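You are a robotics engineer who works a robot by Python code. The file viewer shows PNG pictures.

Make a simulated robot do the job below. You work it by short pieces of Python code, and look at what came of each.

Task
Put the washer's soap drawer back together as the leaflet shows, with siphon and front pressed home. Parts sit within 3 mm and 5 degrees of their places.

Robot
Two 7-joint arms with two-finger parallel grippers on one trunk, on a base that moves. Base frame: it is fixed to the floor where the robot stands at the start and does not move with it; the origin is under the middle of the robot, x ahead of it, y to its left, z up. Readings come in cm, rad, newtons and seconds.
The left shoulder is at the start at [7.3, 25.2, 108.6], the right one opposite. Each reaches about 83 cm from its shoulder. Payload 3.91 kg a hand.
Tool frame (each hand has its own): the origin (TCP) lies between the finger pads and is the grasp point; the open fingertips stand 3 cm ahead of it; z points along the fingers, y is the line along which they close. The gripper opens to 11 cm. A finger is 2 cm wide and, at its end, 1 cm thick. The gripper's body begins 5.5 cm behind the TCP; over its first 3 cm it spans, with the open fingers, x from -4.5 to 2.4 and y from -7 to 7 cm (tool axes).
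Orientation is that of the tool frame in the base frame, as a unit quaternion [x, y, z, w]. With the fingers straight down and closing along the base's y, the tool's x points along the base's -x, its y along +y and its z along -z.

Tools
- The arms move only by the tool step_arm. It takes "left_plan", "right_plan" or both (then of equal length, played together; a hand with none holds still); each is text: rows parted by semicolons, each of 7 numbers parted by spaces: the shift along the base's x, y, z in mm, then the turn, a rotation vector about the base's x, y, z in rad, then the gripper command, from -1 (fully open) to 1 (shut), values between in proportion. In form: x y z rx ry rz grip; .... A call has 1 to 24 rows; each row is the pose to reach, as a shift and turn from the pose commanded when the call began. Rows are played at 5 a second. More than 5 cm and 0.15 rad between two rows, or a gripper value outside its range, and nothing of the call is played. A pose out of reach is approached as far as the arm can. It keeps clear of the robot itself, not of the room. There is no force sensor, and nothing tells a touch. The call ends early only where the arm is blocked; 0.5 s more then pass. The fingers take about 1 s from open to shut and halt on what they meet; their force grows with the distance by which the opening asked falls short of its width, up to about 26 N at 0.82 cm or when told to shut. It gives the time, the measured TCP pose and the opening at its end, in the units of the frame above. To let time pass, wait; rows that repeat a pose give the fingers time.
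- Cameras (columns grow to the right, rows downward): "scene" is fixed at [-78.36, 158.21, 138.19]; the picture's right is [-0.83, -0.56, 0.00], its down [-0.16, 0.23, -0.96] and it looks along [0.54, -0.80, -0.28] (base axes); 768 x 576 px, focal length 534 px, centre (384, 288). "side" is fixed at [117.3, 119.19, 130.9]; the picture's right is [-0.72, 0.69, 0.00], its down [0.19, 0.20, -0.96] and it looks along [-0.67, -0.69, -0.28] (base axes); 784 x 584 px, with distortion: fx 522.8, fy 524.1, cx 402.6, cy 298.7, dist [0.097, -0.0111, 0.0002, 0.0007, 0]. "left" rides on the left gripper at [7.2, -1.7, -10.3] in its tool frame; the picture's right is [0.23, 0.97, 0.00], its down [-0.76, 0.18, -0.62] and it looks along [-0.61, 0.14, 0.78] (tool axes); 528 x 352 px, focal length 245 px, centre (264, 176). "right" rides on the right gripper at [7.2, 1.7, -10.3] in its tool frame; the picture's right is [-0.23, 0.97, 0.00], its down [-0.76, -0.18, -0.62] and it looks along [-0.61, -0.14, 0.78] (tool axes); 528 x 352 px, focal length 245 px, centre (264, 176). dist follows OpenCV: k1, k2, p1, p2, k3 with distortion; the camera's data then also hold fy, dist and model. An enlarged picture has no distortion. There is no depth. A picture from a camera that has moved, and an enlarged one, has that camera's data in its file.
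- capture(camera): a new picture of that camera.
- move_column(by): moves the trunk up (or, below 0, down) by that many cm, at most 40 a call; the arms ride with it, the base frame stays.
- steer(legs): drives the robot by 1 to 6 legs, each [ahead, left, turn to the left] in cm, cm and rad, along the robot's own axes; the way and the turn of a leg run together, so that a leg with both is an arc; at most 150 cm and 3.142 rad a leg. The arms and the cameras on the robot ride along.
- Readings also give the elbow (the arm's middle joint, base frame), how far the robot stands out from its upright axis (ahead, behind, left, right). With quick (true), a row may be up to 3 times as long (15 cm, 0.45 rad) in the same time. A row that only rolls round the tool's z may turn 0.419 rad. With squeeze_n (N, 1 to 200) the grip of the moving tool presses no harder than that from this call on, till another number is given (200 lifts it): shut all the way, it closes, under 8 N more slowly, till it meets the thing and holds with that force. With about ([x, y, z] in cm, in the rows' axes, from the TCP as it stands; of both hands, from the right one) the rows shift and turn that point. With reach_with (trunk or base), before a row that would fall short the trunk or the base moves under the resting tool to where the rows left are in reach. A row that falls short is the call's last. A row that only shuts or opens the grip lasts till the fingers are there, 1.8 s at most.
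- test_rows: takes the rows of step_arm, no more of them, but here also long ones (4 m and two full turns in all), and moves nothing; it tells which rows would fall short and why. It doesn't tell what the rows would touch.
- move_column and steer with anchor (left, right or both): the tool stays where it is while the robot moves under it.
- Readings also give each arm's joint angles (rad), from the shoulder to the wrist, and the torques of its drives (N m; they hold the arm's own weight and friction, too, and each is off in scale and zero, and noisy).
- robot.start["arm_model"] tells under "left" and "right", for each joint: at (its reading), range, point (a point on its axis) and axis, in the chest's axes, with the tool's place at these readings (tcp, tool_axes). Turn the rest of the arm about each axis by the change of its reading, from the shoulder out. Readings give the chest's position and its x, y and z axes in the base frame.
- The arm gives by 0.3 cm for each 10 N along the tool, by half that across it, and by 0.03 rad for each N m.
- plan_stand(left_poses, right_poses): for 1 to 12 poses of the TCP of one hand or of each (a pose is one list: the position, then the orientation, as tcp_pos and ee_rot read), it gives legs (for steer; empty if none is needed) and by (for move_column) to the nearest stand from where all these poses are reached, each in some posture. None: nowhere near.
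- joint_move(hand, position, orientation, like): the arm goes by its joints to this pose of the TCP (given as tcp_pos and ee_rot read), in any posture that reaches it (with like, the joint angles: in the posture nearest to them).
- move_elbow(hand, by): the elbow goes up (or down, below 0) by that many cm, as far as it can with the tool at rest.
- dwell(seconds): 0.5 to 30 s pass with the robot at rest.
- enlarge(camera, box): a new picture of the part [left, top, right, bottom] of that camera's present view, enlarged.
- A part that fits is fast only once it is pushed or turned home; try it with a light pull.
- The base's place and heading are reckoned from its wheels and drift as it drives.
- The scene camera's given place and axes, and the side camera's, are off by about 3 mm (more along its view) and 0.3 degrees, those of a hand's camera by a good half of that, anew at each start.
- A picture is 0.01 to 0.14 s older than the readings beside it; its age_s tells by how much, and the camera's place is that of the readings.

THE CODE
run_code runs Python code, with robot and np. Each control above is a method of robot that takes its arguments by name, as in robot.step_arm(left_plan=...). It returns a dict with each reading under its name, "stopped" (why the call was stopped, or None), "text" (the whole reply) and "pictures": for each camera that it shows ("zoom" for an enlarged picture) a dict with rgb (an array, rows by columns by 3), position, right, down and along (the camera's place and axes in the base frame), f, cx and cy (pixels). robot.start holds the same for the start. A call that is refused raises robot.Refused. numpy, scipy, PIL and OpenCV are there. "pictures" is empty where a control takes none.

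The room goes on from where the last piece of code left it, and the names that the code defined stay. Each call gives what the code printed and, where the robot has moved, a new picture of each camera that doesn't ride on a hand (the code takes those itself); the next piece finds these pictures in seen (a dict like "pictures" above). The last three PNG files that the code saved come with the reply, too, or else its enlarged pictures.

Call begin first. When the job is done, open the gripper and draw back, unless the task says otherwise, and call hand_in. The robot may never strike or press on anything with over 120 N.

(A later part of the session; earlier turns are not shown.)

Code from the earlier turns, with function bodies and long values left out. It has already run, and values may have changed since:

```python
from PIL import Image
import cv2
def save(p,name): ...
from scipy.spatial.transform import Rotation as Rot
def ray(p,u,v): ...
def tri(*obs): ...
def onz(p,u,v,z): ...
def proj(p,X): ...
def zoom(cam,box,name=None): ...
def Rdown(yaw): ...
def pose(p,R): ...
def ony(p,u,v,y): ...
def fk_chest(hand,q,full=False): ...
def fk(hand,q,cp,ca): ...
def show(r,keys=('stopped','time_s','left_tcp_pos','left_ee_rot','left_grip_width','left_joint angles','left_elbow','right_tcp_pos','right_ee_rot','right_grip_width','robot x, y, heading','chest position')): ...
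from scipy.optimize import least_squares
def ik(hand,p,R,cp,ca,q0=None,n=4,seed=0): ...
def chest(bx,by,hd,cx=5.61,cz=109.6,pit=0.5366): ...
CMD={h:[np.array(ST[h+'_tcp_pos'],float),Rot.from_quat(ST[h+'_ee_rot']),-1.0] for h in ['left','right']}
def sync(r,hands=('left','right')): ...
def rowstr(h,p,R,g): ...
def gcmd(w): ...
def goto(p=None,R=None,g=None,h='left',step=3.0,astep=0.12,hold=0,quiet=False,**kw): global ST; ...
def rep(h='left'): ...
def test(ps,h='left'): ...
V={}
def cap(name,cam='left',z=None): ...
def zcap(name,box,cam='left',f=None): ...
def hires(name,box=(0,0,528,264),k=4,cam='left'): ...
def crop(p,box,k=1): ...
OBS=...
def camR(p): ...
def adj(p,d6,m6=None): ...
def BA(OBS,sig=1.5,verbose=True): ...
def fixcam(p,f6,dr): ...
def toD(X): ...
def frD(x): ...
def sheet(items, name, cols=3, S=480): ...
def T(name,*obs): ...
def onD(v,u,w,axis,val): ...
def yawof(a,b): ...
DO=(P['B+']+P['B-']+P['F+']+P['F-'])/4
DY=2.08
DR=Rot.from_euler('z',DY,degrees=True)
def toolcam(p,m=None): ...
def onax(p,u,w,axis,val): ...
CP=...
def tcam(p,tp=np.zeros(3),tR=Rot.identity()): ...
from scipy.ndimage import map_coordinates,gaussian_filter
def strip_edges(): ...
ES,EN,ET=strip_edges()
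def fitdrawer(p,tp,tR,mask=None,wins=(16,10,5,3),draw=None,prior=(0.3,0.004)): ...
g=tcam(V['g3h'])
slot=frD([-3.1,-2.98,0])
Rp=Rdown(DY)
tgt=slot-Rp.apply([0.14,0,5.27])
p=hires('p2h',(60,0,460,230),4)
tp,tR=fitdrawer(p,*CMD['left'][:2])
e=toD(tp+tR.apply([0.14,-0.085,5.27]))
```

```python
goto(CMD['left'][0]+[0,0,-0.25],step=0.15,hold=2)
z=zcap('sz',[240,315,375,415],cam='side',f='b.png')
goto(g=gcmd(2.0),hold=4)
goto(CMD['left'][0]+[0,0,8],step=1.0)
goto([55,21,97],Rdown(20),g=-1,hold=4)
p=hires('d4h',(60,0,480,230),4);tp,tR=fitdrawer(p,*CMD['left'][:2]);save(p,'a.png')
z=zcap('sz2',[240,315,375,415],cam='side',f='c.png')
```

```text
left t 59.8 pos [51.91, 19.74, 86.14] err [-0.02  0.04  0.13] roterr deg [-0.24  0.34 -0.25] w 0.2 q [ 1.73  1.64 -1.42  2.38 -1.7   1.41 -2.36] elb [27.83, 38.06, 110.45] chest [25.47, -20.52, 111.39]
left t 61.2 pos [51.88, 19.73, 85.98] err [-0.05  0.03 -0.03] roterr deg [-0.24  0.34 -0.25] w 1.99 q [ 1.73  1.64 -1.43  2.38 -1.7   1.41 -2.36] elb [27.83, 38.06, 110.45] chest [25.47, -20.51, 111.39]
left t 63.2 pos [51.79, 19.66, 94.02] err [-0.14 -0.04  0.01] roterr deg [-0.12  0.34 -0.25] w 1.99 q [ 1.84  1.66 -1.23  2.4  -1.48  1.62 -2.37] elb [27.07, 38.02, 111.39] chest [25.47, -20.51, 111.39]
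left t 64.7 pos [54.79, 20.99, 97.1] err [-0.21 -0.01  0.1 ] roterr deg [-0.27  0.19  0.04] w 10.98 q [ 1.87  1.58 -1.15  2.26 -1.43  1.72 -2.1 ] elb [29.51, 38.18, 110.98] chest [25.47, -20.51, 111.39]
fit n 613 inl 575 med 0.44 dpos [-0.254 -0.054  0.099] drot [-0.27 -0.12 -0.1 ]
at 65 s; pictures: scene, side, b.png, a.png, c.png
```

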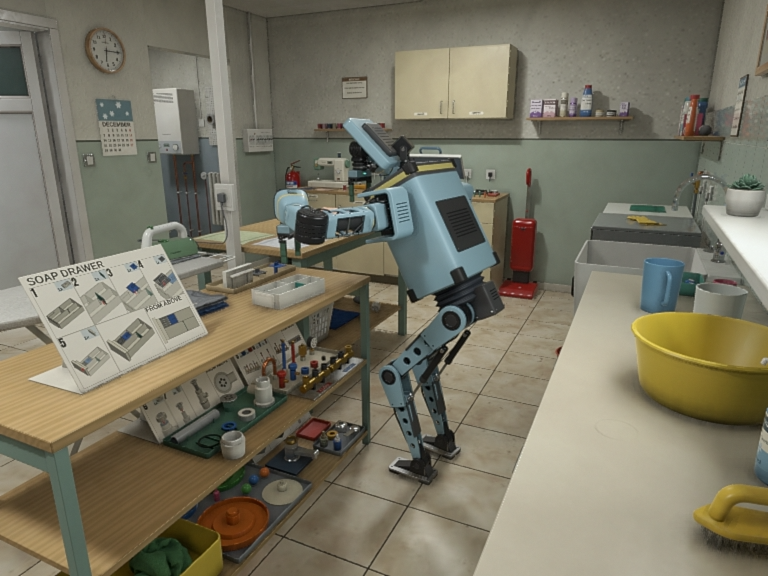

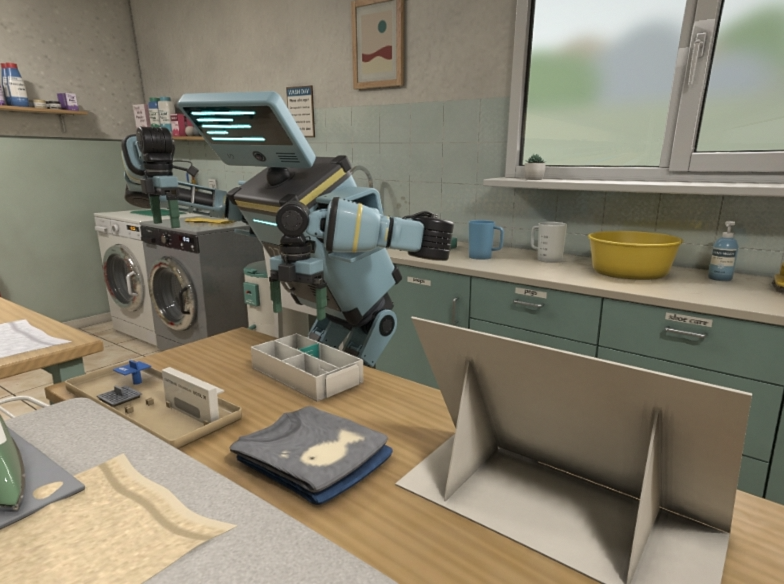

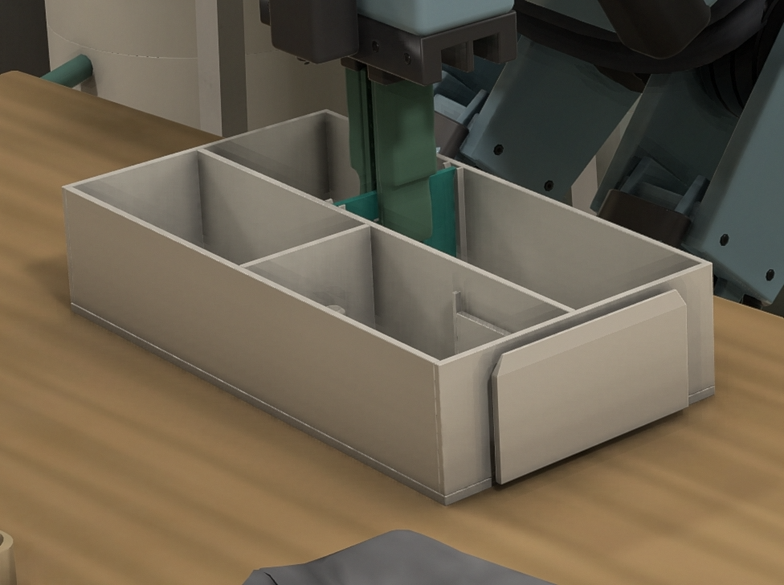

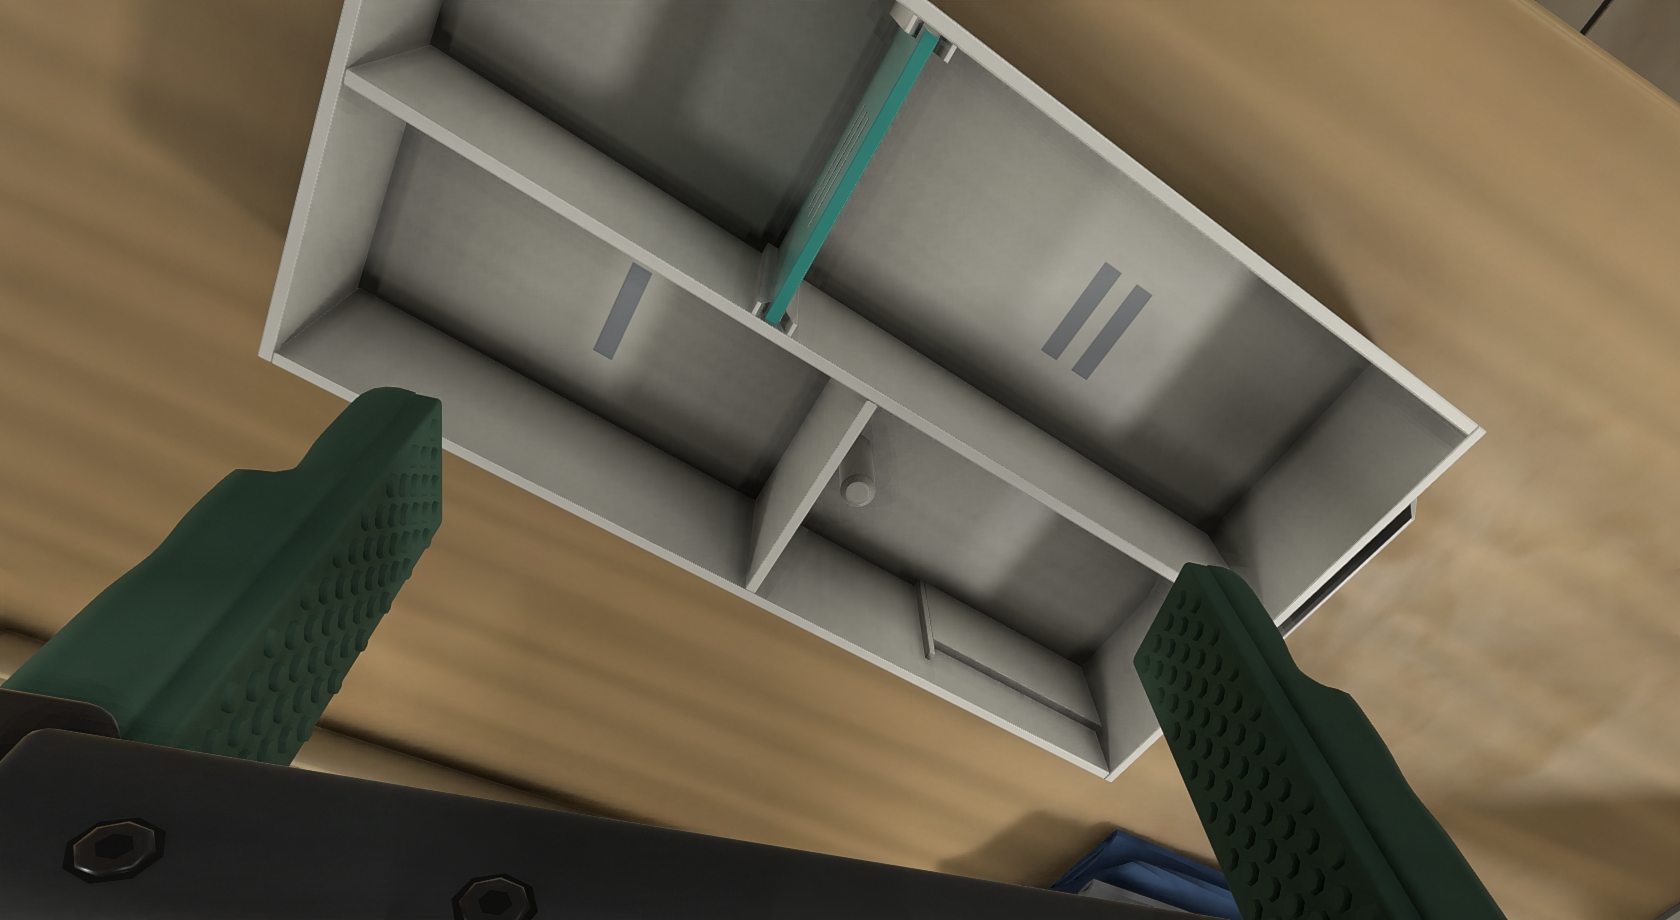

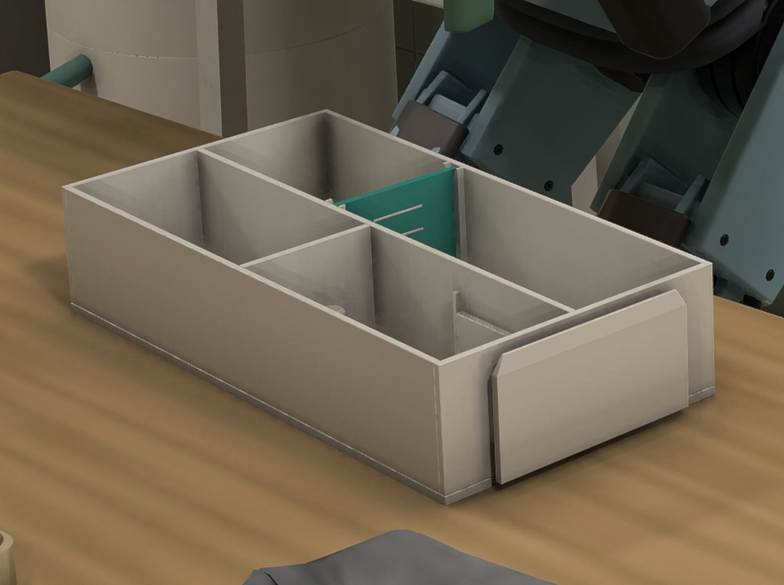

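```python
DO=DO+[0.15,0.03,0];DY=2.16;DR=Rot.from_euler('z',DY,degrees=True)
TY=8.65;TR=Rot.from_euler('z',TY,degrees=True)
goto([66,14,99],Rdown(110),quiet=True,astep=0.14)
goto([78,8,98],Rdown(200),quiet=True,astep=0.14)
goto([83,7,96],Rdown(270+TY),hold=2,astep=0.14)
p=hires('t5h',(130,0,450,220),4);save(p,'a.png')
z=zcap('S3',[75,330,205,427],cam='side',f='b.png');z=zcap('C3',[215,225,343,321],cam='scene',f='c.png')
```

```text
left t 72.8 pos [82.96, 7.06, 96.13] err [-0.04  0.06  0.13] roterr deg [0.37 0.43 0.11] w 10.98 q [ 2.04  0.6  -1.33  1.2  -1.69  1.77  2.31] elb [56.29, 21.24, 109.57] chest [25.31, -20.4, 111.28]
at 73 s; pictures: scene, side, a.png, b.png, c.png
```

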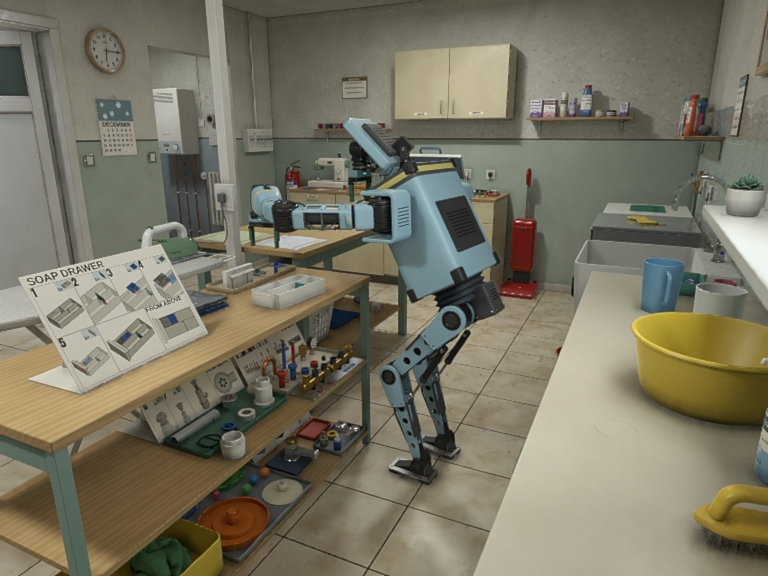

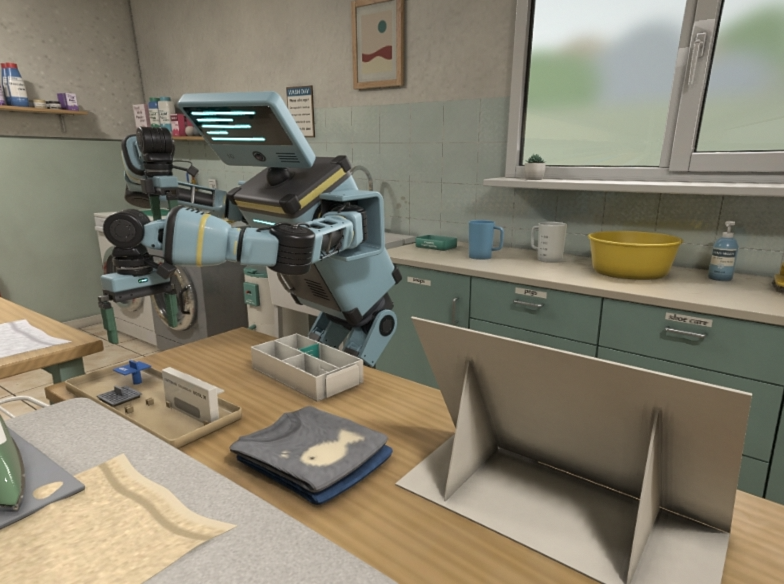

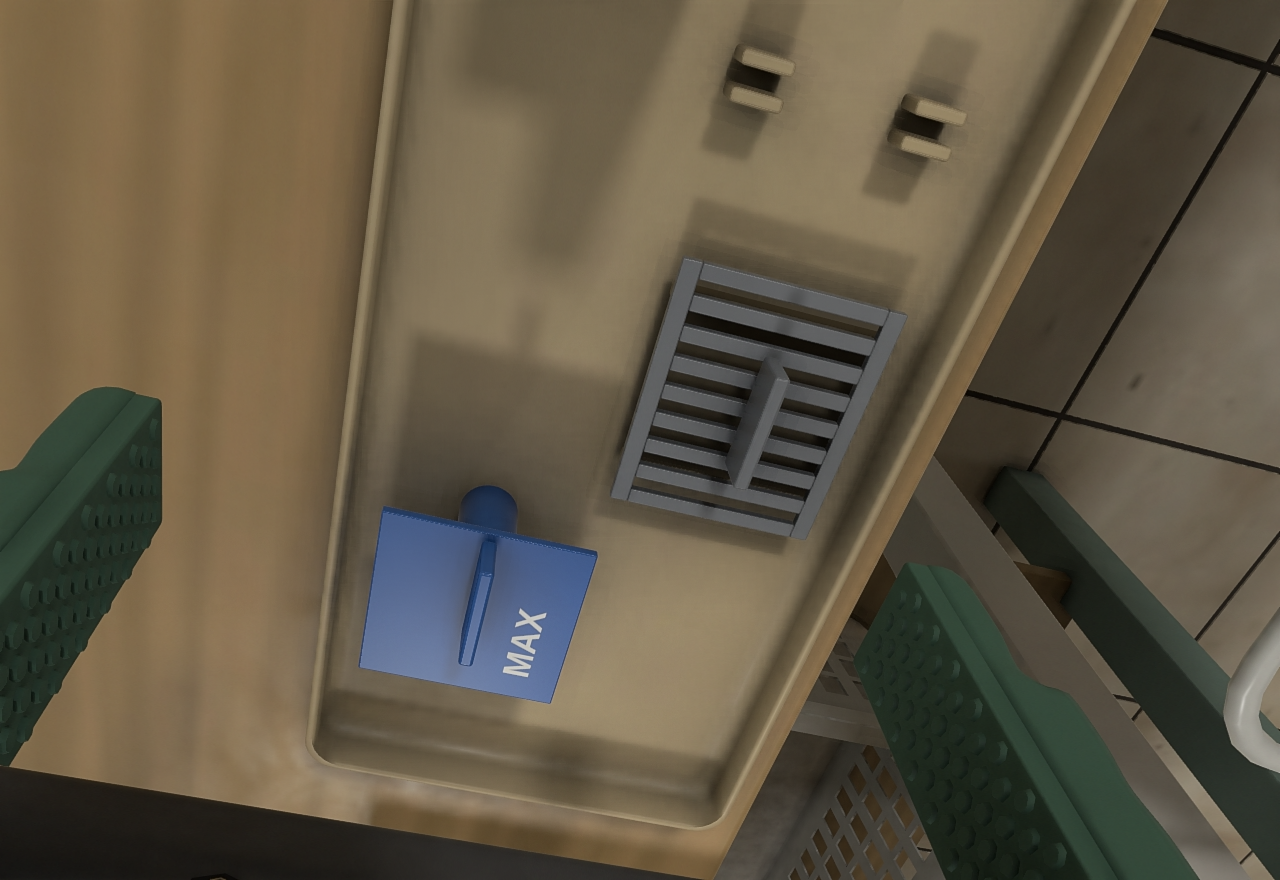

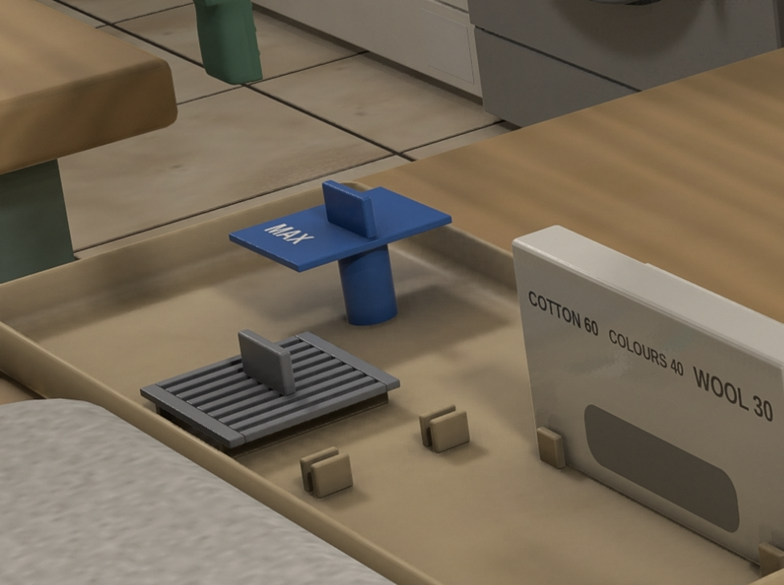

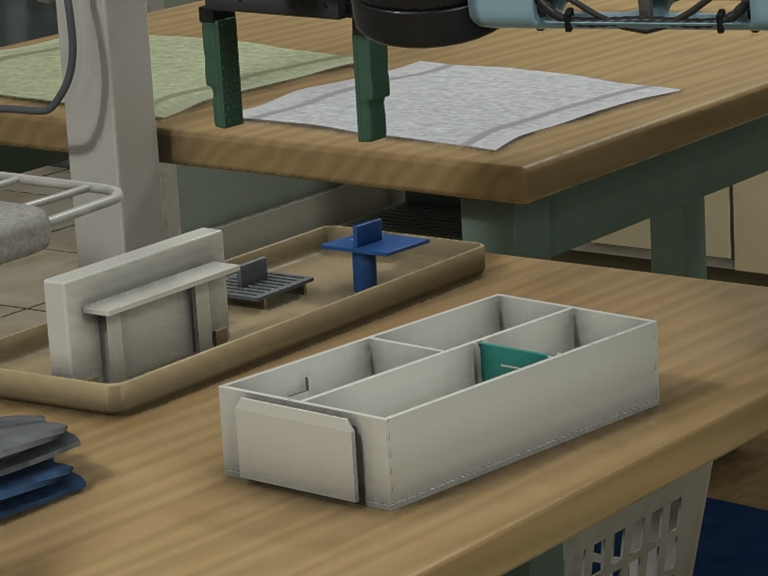

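```python
V['S3']['cam']='side';V['C3']['cam']='scene'
OBS['t5h']={'s-+':(383,511),'s++':(597,556),'s--':(359,667),'s+-':(550,703),'st+':(487,573),'st-':(465,664),'g-+':(684,260),'g++':(907,316),'g--':(611,497),'g+-':(805,539),'gt+':(783,380),'gt-':(741,488),'tube':(489,511)}
OBS['S3']={'tube':(372,315),'s+-':(229,235),'s++':(298,266),'s-+':(451,216),'g+-':(140,391),'g-+':(400,381)}
B=BA(OBS);P=B['P'];C=B['C']
SO=(P['s-+']+P['s++']+P['s--']+P['s+-'])/4;GO=(P['g-+']+P['g++']+P['g--']+P['g+-'])/4
print(SO,GO)
for k in P:
    if k[0] in 'st': print(k,TR.inv().apply(P[k]-SO).round(2))
    if k[0]=='g': print(k,TR.inv().apply(P[k]-GO).round(2))
# overlay tube
def circ(c,r,n=40): t=np.linspace(0,2*np.pi,n);return c+np.stack([r*np.cos(t),r*np.sin(t),0*t],1)
def overlay(c,lines,col=(255,60,60)):
    q=dict(c);im=c['rgb'].copy()
    for l in lines:
        cv2.polylines(im,[np.round((proj(c,l)-0.5)*16).astype(np.int32)],False,col,1,cv2.LINE_AA,4)
    q['rgb']=im;return q
tb=SO+TR.apply([0,1.4,0]);tb[2]=80.65
ls=[circ(tb,0.8),circ(tb+[0,0,2.9],0.8)]
c3=fixcam(V['C3'],B['fx']['scene'],B['dr'])
sheet([(overlay(C['t5h'],ls),490,530,70),(overlay(C['S3'],ls),365,280,70),(overlay(c3,ls),365,265,50),(overlay(C['t1h'],ls),340,240,70)],'a.png',cols=2)
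```

```text
mount [-0.089  0.065  0.086] [-0.005  0.029 -0.013] drift [-0.161  0.323 -0.004]
d1h rms 0.48 {} (array([-0.1 ,  0.07,  0.01]), array([0.06, 0.07, 0.02]))
d2h rms 0.48 {} (array([ 0.02,  0.02, -0.07]), array([-0.06, -0.01, -0.04]))
d3h rms 0.45 {} (array([ 0.04, -0.06, -0.01]), array([-0.04, -0.07,  0.14]))
S2 rms 1.09 {} 
C1 rms 1.1 {} 
t1h rms 0.96 {} (array([ 0.04, -0.08,  0.01]), array([-0.09,  0.01, -0.12]))
t2h rms 0.69 {} (array([-0.  ,  0.08, -0.01]), array([ 0.02,  0.02, -0.06]))
t3h rms 0.67 {} (array([ 0.01,  0.  , -0.06]), array([-0.04,  0.01, -0.05]))
t4h rms 0.86 {} (array([-0.02, -0.02,  0.07]), array([ 0.05, -0.15,  0.04]))
S1 rms 1.02 {} 
t5h rms 0.63 {} (array([-0.01, -0.01,  0.05]), array([-0.06, -0.  ,  0.13]))
S3 rms 0.86 {} 
[84.052 -0.544 83.795] [89.04   6.732 81.594]
g++ [ 2.88  3.17 -0.04]
g+- [ 2.88 -3.16 -0.02]
g-+ [-2.9   3.16  0.02]
g-- [-2.86 -3.18  0.04]
gt+ [-0.03  1.47  1.59]
gt- [ 0.01 -1.43  1.55]
s++ [2.82 2.58 0.05]
s+- [ 2.83 -2.58 -0.08]
s-+ [-2.83  2.57  0.09]
s-- [-2.82 -2.57 -0.06]
st+ [-0.02  2.34  1.65]
st- [ 0.01 -0.59  1.56]
tube [ 0.03  1.55 -3.14]
at 73 s; pictures: a.png
```

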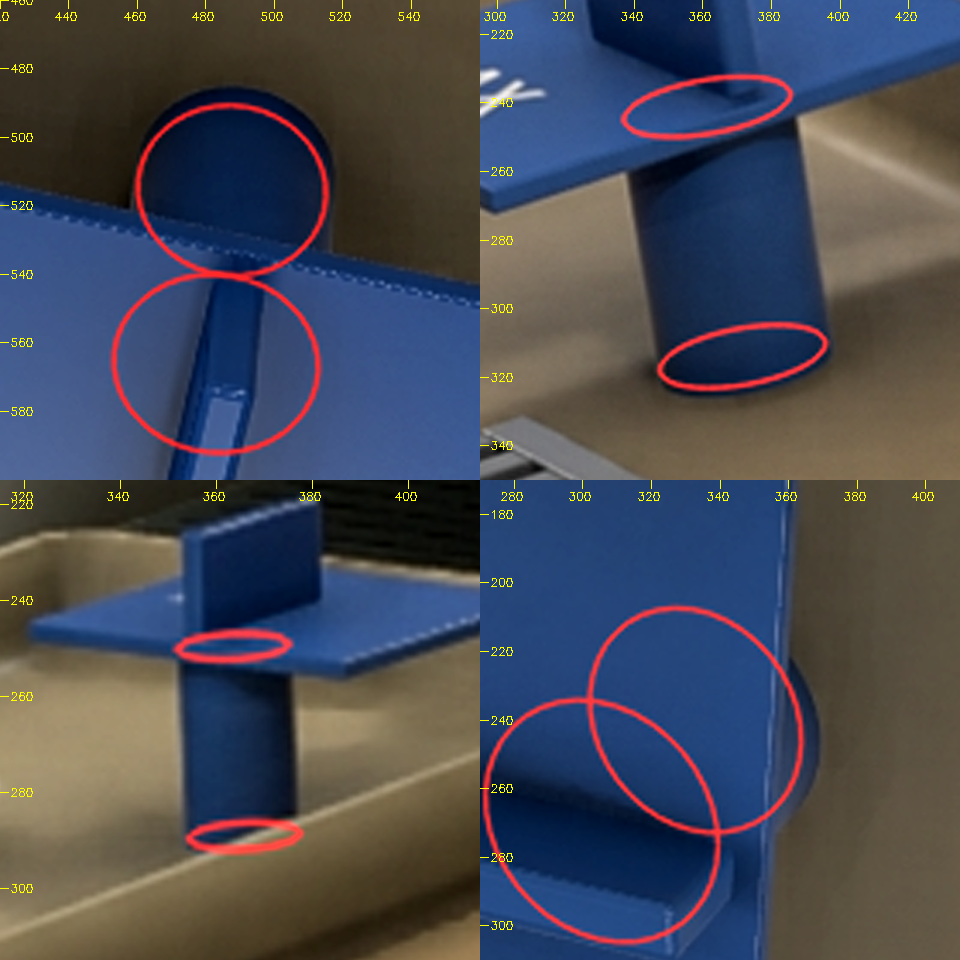

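```python
gp=SO+TR.apply([0,1.2,0]);gp[2]=86.95
goto([gp[0],gp[1],92],Rdown(270+TY),g=gcmd(2.4),hold=3,step=2)
goto(gp,step=0.8,hold=2)
p=hires('g4h',(160,30,390,230),4);save(p,'a.png')
z=zcap('sz',[75,330,205,427],cam='side');z2=zcap('cz',[215,225,343,321],cam='scene')
sheet([(z,345,210,120),(z2,365,235,80)],'b.png',cols=2,S=600)
```

```text
left t 74.3 pos [84.01, 0.68, 92.01] err [0.14 0.04 0.01] roterr deg [ 0.14  0.34 -0.05] w 2.46 q [ 1.99  0.46 -1.35  1.15 -1.72  1.7   2.38] elb [58.1, 17.09, 107.78] chest [25.33, -20.41, 111.28]
left t 76.2 pos [83.94, 0.61, 86.99] err [ 0.07 -0.03  0.04] roterr deg [ 0.14  0.34 -0.05] w 2.46 q [ 1.91  0.46 -1.37  1.14 -1.76  1.62  2.38] elb [57.85, 17.08, 105.19] chest [25.32, -20.41, 111.28]
at 76 s; pictures: scene, side, a.png, b.png
```

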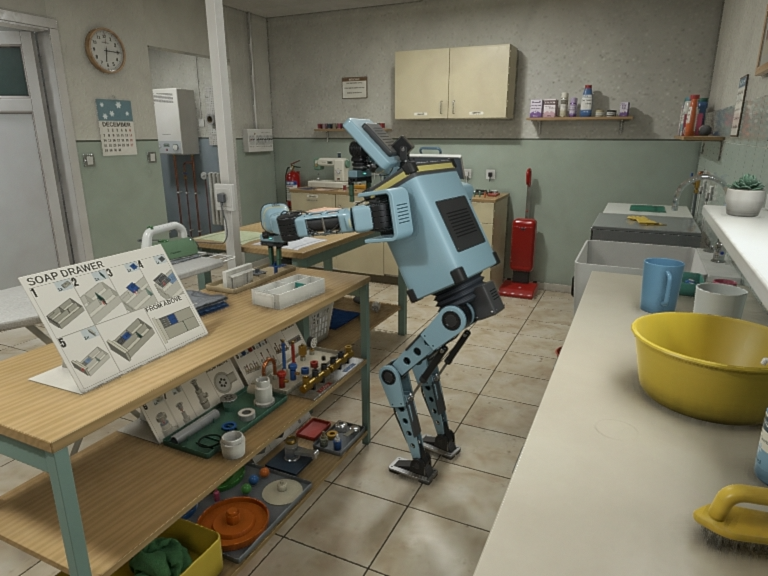

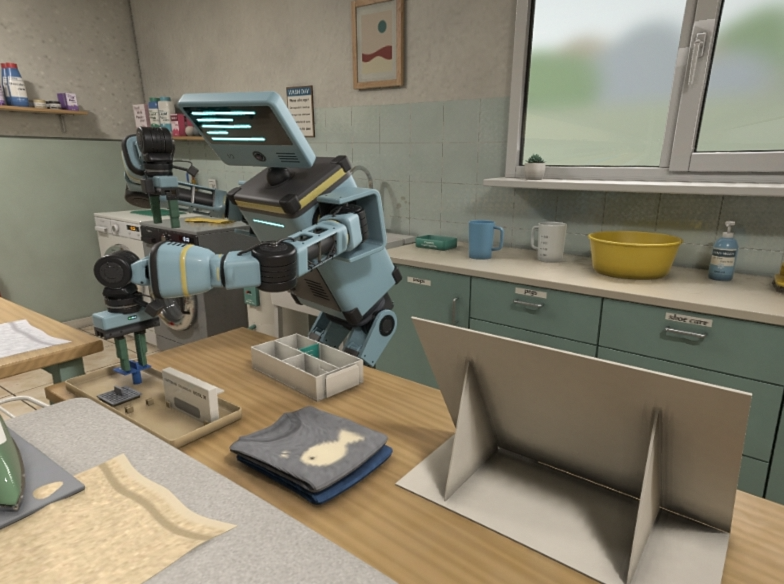

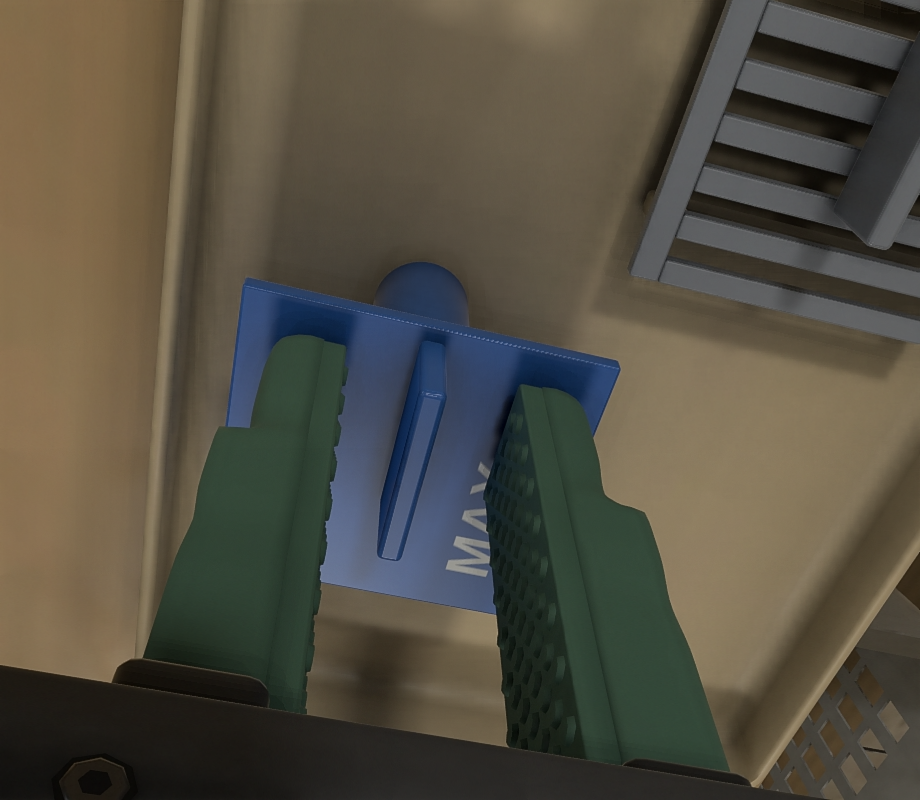

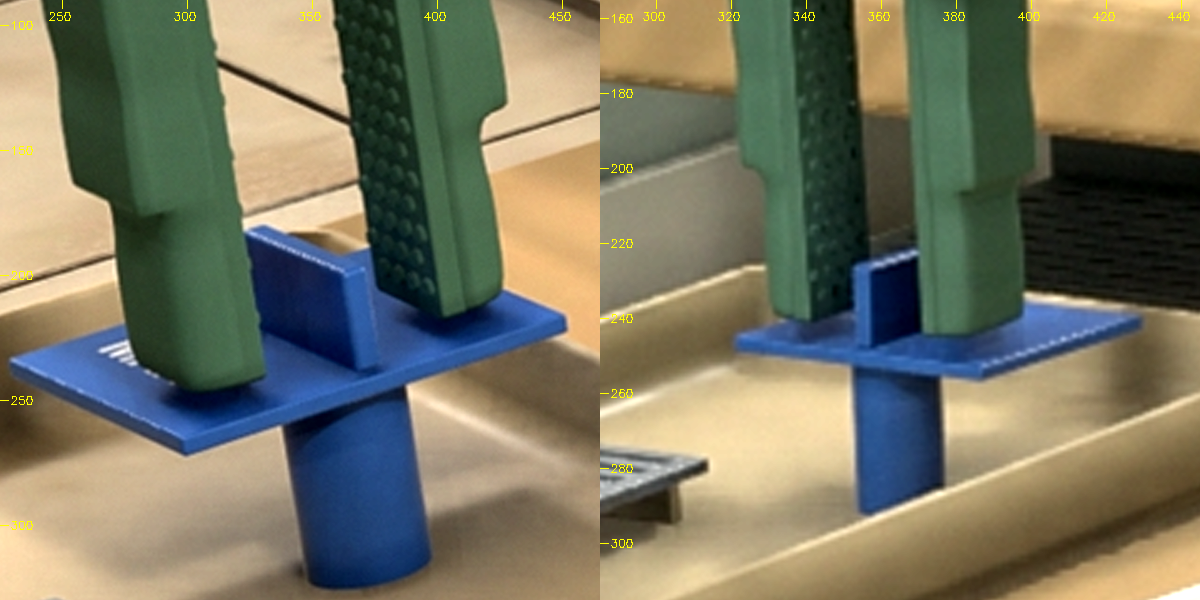

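```python
g=tcam(V['g4h']);a=onax(g,432,398,2,1.52);b=onax(g,390,558,2,1.6);print(a,b)
dy=(a[1]+b[1])/2+0.07
goto(CMD['left'][0]+CMD['left'][1].apply([0,dy,0.12]),hold=1)
goto(g=1.0,hold=5)
goto(CMD['left'][0]+[0,0,3],step=0.4)
goto(CMD['left'][0]+[0,0,5],step=1.5,hold=2)
p=hires('g5h',(160,30,390,230),4);save(p,'a.png')
z=zcap('sz',[75,310,205,407],cam='side',f='b.png');z2=zcap('cz',[215,205,343,301],cam='scene',f='c.png')
```

```text
[ 1.07  -0.113  1.52 ] [-1.773 -0.084  1.6  ]
left t 76.7 pos [83.85, 0.57, 86.89] err [ 0.01 -0.07  0.06] roterr deg [ 0.14  0.34 -0.05] w 2.46 q [ 1.91  0.46 -1.37  1.13 -1.76  1.62  2.38] elb [57.96, 16.78, 105.34] chest [25.33, -20.41, 111.28]
left t 78.5 pos [83.82, 0.54, 86.89] err [-0.02 -0.1   0.06] roterr deg [ 0.48  0.04 -0.05] w 0.29 q [ 1.91  0.46 -1.38  1.14 -1.77  1.61  2.38] elb [57.67, 17.21, 105.44] chest [25.33, -20.41, 111.28]
left t 80.4 pos [83.86, 0.6, 89.88] err [ 0.02 -0.04  0.05] roterr deg [ 0.48  0.04 -0.05] w 0.29 q [ 1.95  0.47 -1.36  1.15 -1.75  1.66  2.39] elb [58.19, 17.26, 106.76] chest [25.32, -20.41, 111.28]
left t 81.7 pos [83.69, 0.44, 94.97] err [-0.15 -0.2   0.14] roterr deg [ 0.56  0.12 -0.05] w 0.29 q [ 2.03  0.46 -1.33  1.16 -1.71  1.75  2.4 ] elb [58.28, 17.3, 109.18] chest [25.33, -20.41, 111.28]
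at 82 s; pictures: scene, side, a.png, b.png, c.png
```

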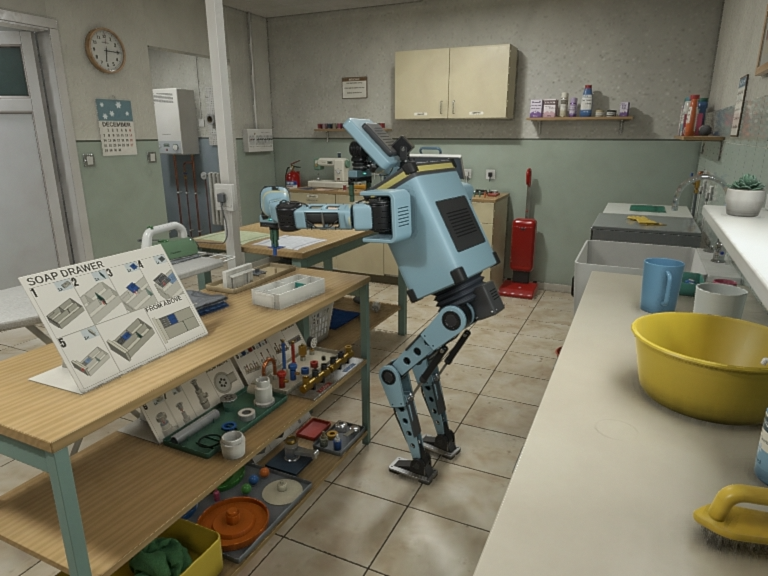

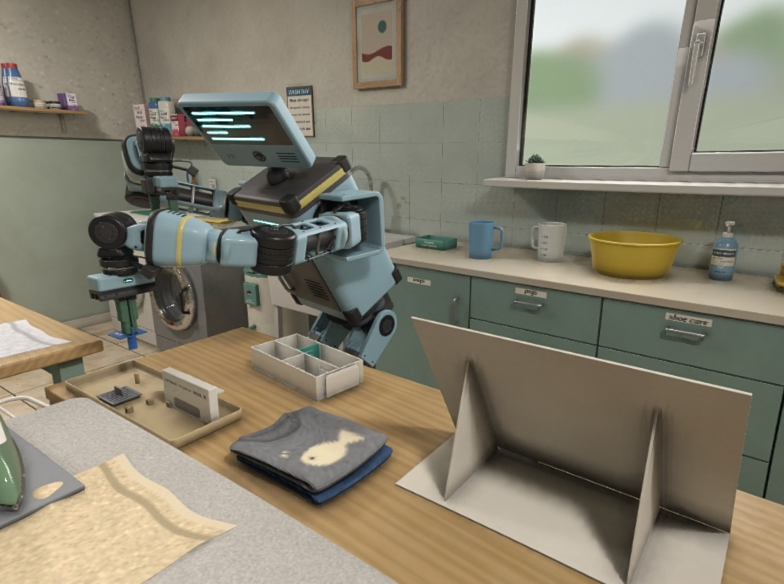

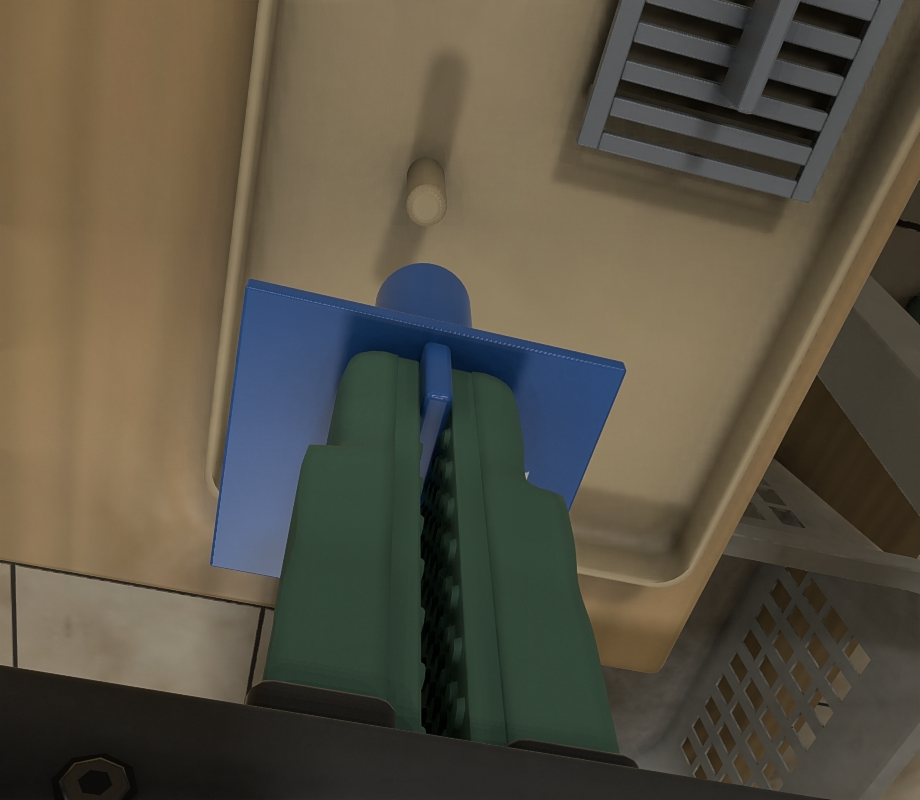

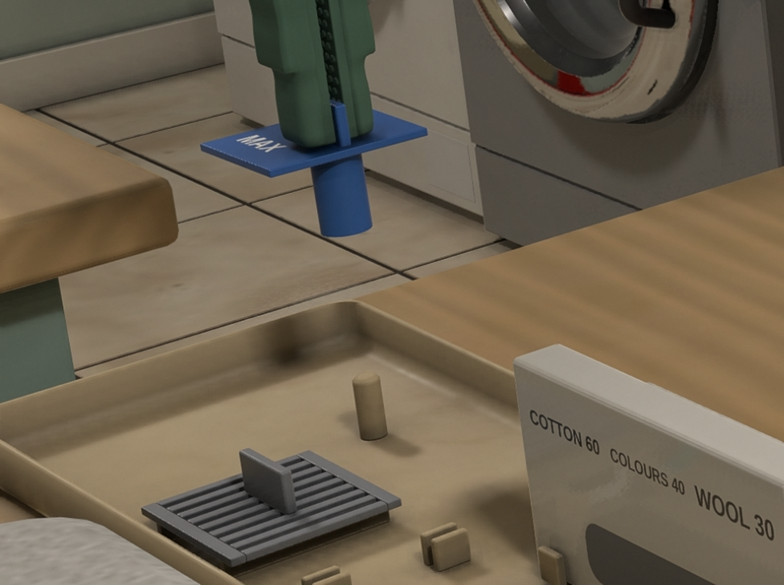

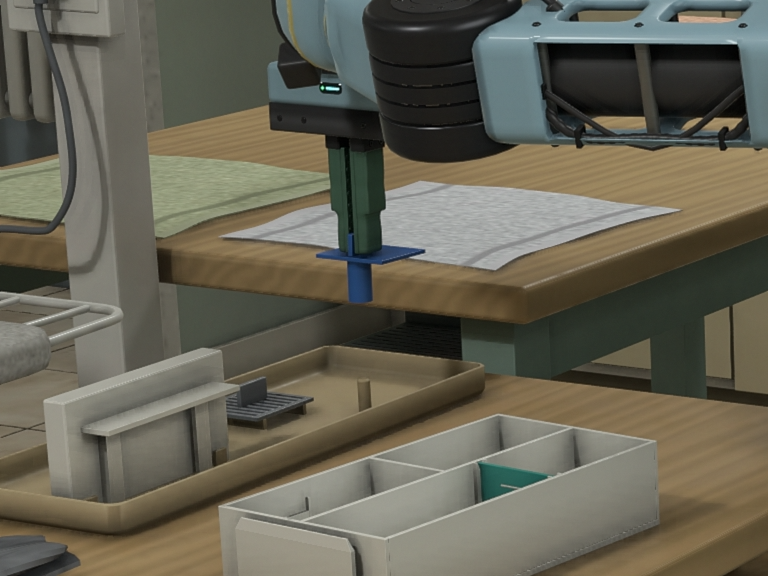

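```python
def pnp(c,M,U,p0,R0,prior=(0.3,0.03)):
    M=np.array(M,float);U=np.array(U,float)
    f=lambda x:np.r_[(proj(c,(Rot.from_rotvec(x[3:])*R0).apply(M)+p0+x[:3])-U).ravel()/1.2,x[:3]/prior[0],x[3:]/prior[1]]
    s=least_squares(f,np.zeros(6),x_scale=[.1,.1,.1,.01,.01,.01]);x=s.x
    print('pnp res',(s.fun[:-6]*1.2).round(1),'dp',x[:3].round(3),'dr',np.degrees(x[3:]).round(2))
    return p0+x[:3],Rot.from_rotvec(x[3:])*R0
Rg=Rdown(270+TY);R0=Rg.inv()*TR;p0=Rg.inv().apply(SO-(gp-[0,0,0.12]))
g=tcam(V['g5h'])
sp,sR=pnp(g,[(-2.83,2.58,0),(2.83,2.58,0),(-2.83,-2.58,0),(0,2.33,1.6)],[(248,287),(625,371),(210,566),(439,401)],p0,R0)
print(sp, 'tube in tool',sp+sR.apply([0,1.46,-3.15]))
def siphon_lines(p,R):
    L=[np.array([(-2.83,2.58,0),(2.83,2.58,0),(2.83,-2.58,0),(-2.83,-2.58,0),(-2.83,2.58,0)]),circ(np.array([0,1.46,-3.15]),0.82)]
    return [R.apply(l)+p for l in L]
save(crop(overlay(g,siphon_lines(sp,sR)),(190,230,660,600),2),'a.png')
```

```text
pnp res [-0.8  0.4  0.   0.8  0.3 -0.3  0.5 -0.9] dp [ 0.044 -0.048 -0.015] dr [0.35 1.25 0.24]
[-1.156 -0.048  3.02 ] tube in tool [ 0.372 -0.061  6.137]
at 82 s; pictures: a.png
```

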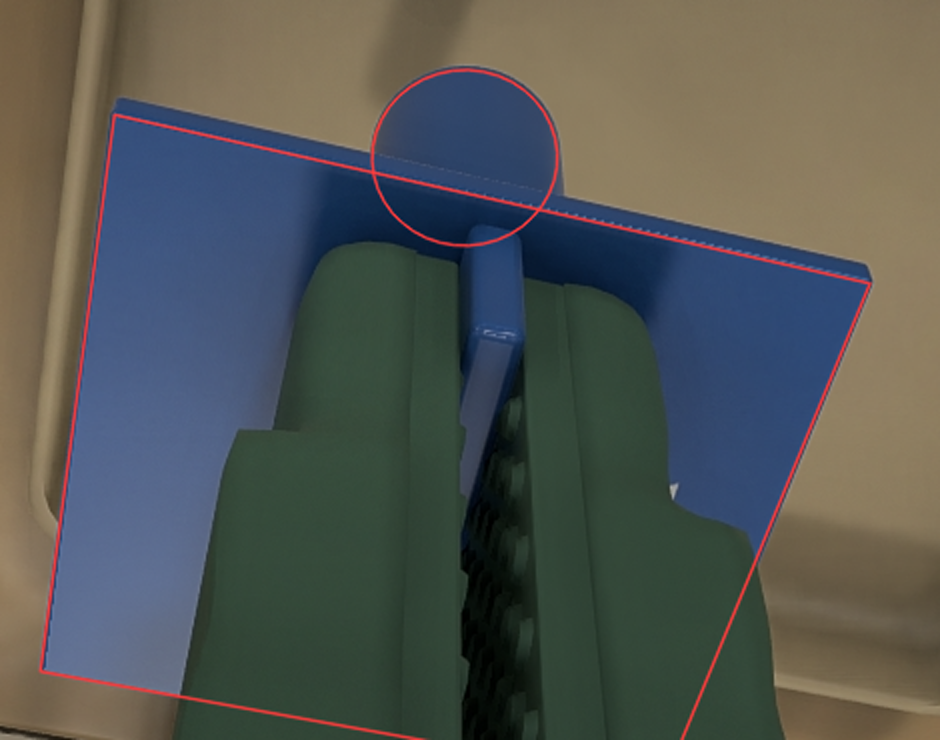

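```python
def tool_for(pD,RD,ip,iR):
    Rw=DR*RD;tR=Rw*iR.inv();return frD(pD)-tR.apply(ip),tR
def measure(ip,iR,box=(60,0,460,230),name='m',draw=None,k=4):
    p=hires(name,box,k);tp,tR=fitdrawer(p,*CMD['left'][:2],draw=draw)
    pD=toD(tp+tR.apply(ip));RD=DR.inv()*tR*iR
    p['tp']=tp;p['tR']=tR
    return pD,RD
def correct(pD,RD,wantp,wantR,ip,iR,gain=1.0,rot=True,usez=False):
    a,aR=tool_for(pD,RD,ip,iR);w=np.array(wantp,float)
    if not usez: w[2]=pD[2]
    b,bR=tool_for(w,wantR if rot else RD,ip,iR)
    return CMD['left'][0]+gain*(b-a),Rot.from_rotvec(gain*(bR*aR.inv()).as_rotvec())*CMD['left'][1]
R180=Rot.from_euler('z',180,degrees=True)
SXY=np.array([3.25,1.42+1.46])
tp_,tR_=tool_for([*SXY,3.15+0.6],R180,sp,sR);print(tp_,np.degrees((tR_*Rdown(92).inv()).as_rotvec()))
goto([75,10,98],Rdown(200),quiet=True,astep=0.12)
goto([tp_[0],tp_[1],97],tR_,quiet=True,astep=0.12)
goto(tp_,tR_,step=1.2,hold=3)
pD,RD=measure(sp,sR,box=(100,0,440,230),draw='a.png');print(pD,np.degrees((RD*R180.inv()).as_rotvec()),'tube',pD+RD.apply([0,1.46,-3.15]))
```

```text
[58.092 24.504 92.436] [1.235 0.394 0.4  ]
left t 89.6 pos [57.98, 24.54, 92.45] err [-0.11  0.04  0.01] roterr deg [-0.11  0.11 -0.05] w 0.29 q [ 1.79  1.56 -1.24  2.12 -1.57  1.62 -0.97] elb [30.76, 38.04, 110.35] chest [25.35, -20.47, 111.46]
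fit n 320 inl 245 med 0.41 dpos [ 0.037 -0.017 -0.004] drot [ 0.08  0.38 -0.23]
[3.271 2.866 3.748] [ 0.093  0.381 -0.227] tube [3.245 1.411 0.596]
at 90 s; pictures: scene, side, a.png
```

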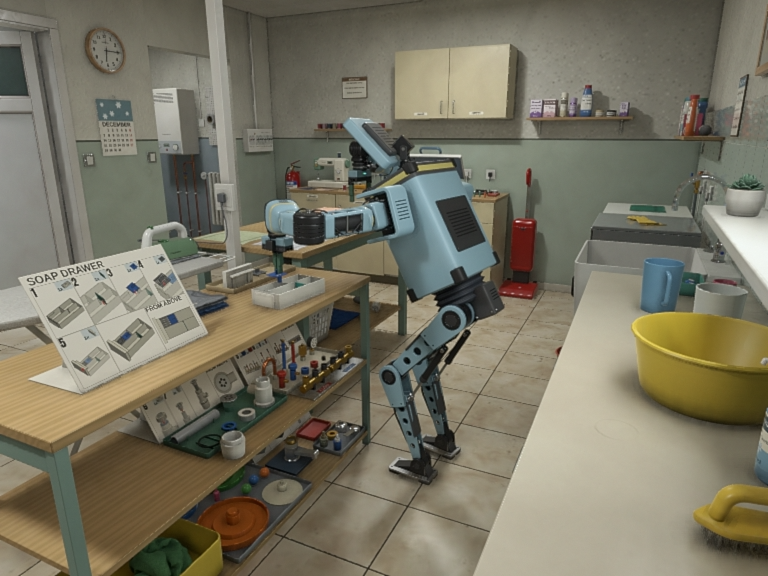

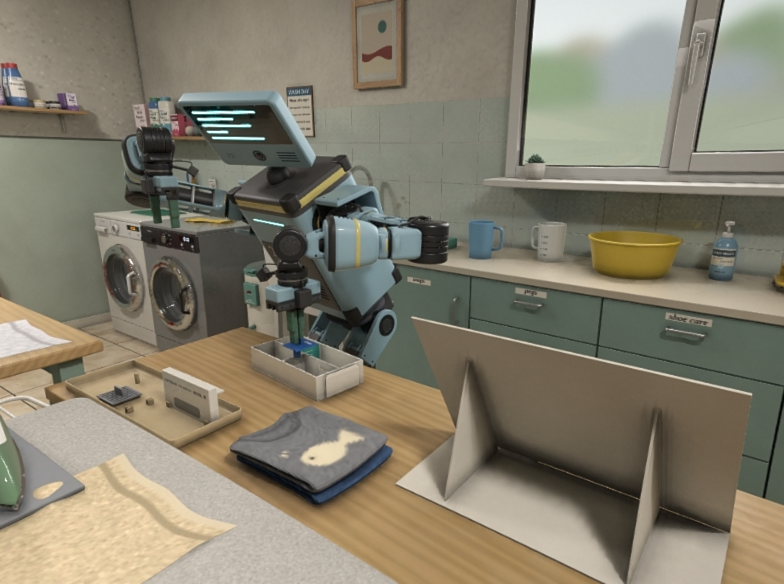

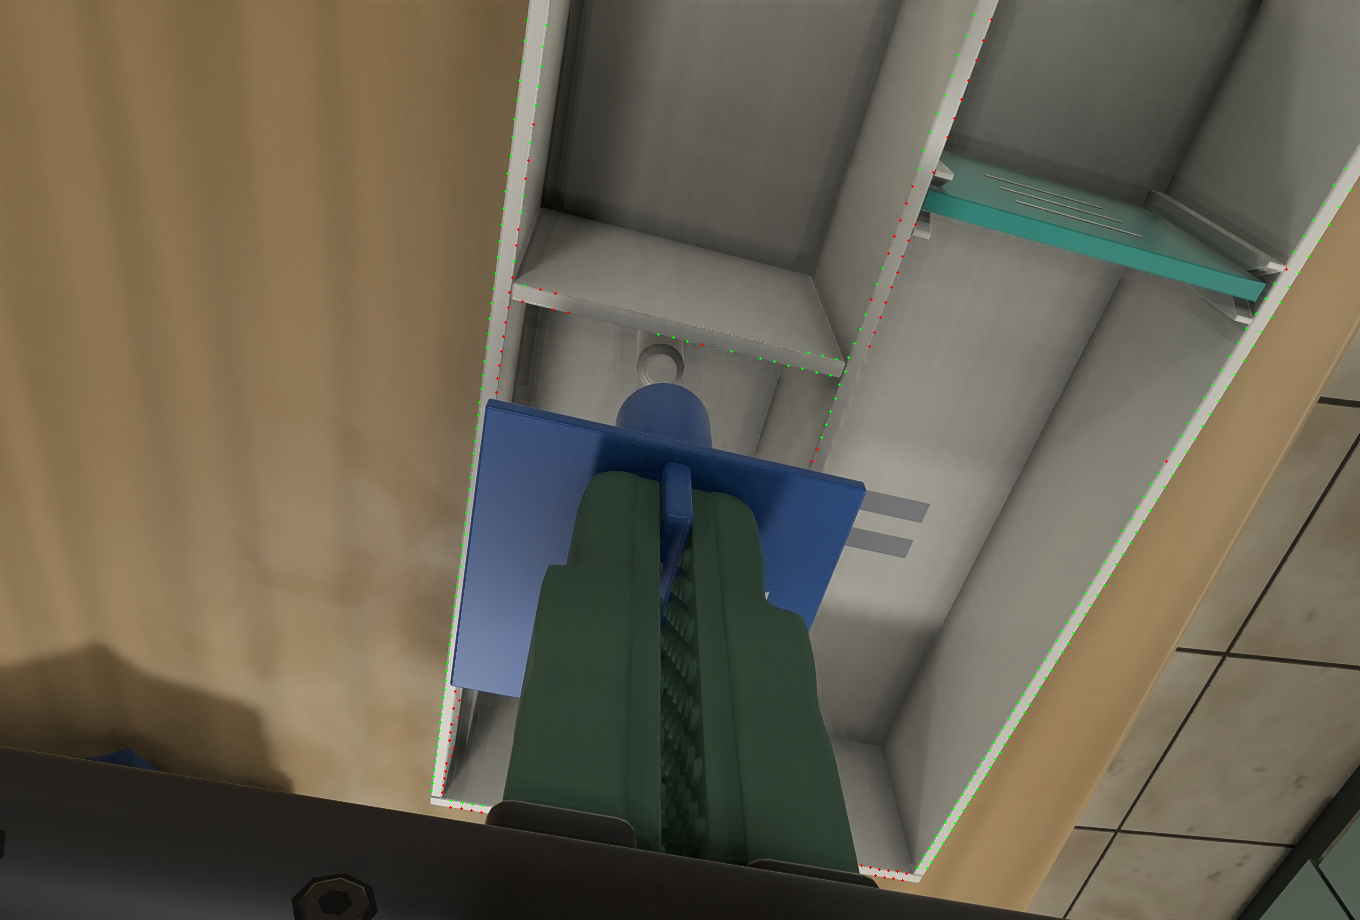

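```python
def sstat(pD,RD): print('plate',pD.round(2),'rot',np.degrees((RD*R180.inv()).as_rotvec()).round(2),'tube',(pD+RD.apply([0,1.46,-3.15])).round(2))
a,b=correct(pD,RD,[*SXY,0],R180,sp,sR,gain=0.7)
goto(a+[0,0,-2.5],b,step=0.4,hold=2)
pD,RD=measure(sp,sR,box=(100,0,440,230));sstat(pD,RD)
tb=pD+RD.apply([0,1.46,-3.15])
if np.hypot(tb[0]-3.25,tb[1]-1.42)<0.2:
    a,b=correct(pD,RD,[*SXY,0],R180,sp,sR,gain=0.6)
    goto(a+[0,0,-0.8],b,step=0.2,hold=2)
    pD,RD=measure(sp,sR,box=(100,0,440,230));sstat(pD,RD)
save(crop(V['m'],(380,250,960,750),1.5),'a.png')
z=zcap('sz',[240,305,375,405],cam='side',f='b.png')
```

```text
left t 91.5 pos [57.99, 24.54, 90.02] err [-0.08  0.02  0.08] roterr deg [-0.05  0.38 -0.21] w 0.29 q [ 1.74  1.56 -1.27  2.12 -1.61  1.55 -0.97] elb [30.6, 37.98, 110.16] chest [25.35, -20.47, 111.46]
fit n 274 inl 199 med 0.54 dpos [-0.05  -0.086  0.006] drot [ 0.19  0.35 -0.41]
plate [3.17 2.82 1.26] rot [ 0.14  0.07 -0.25] tube [ 3.16  1.36 -1.89]
left t 93.0 pos [57.94, 24.55, 89.09] err [-0.17 -0.01 -0.05] roterr deg [-0.45  0.09  0.2 ] w 0.29 q [ 1.72  1.56 -1.28  2.11 -1.62  1.52 -0.96] elb [30.6, 37.98, 110.16] chest [25.35, -20.47, 111.46]
fit n 280 inl 195 med 0.6 dpos [-0.02  -0.074  0.016] drot [-0.16 -0.   -0.01]
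plate [3.26 2.85 0.46] rot [-0.31 -0.3   0.3 ] tube [ 3.28  1.37 -2.68]
at 93 s; pictures: scene, side, a.png, b.png
```

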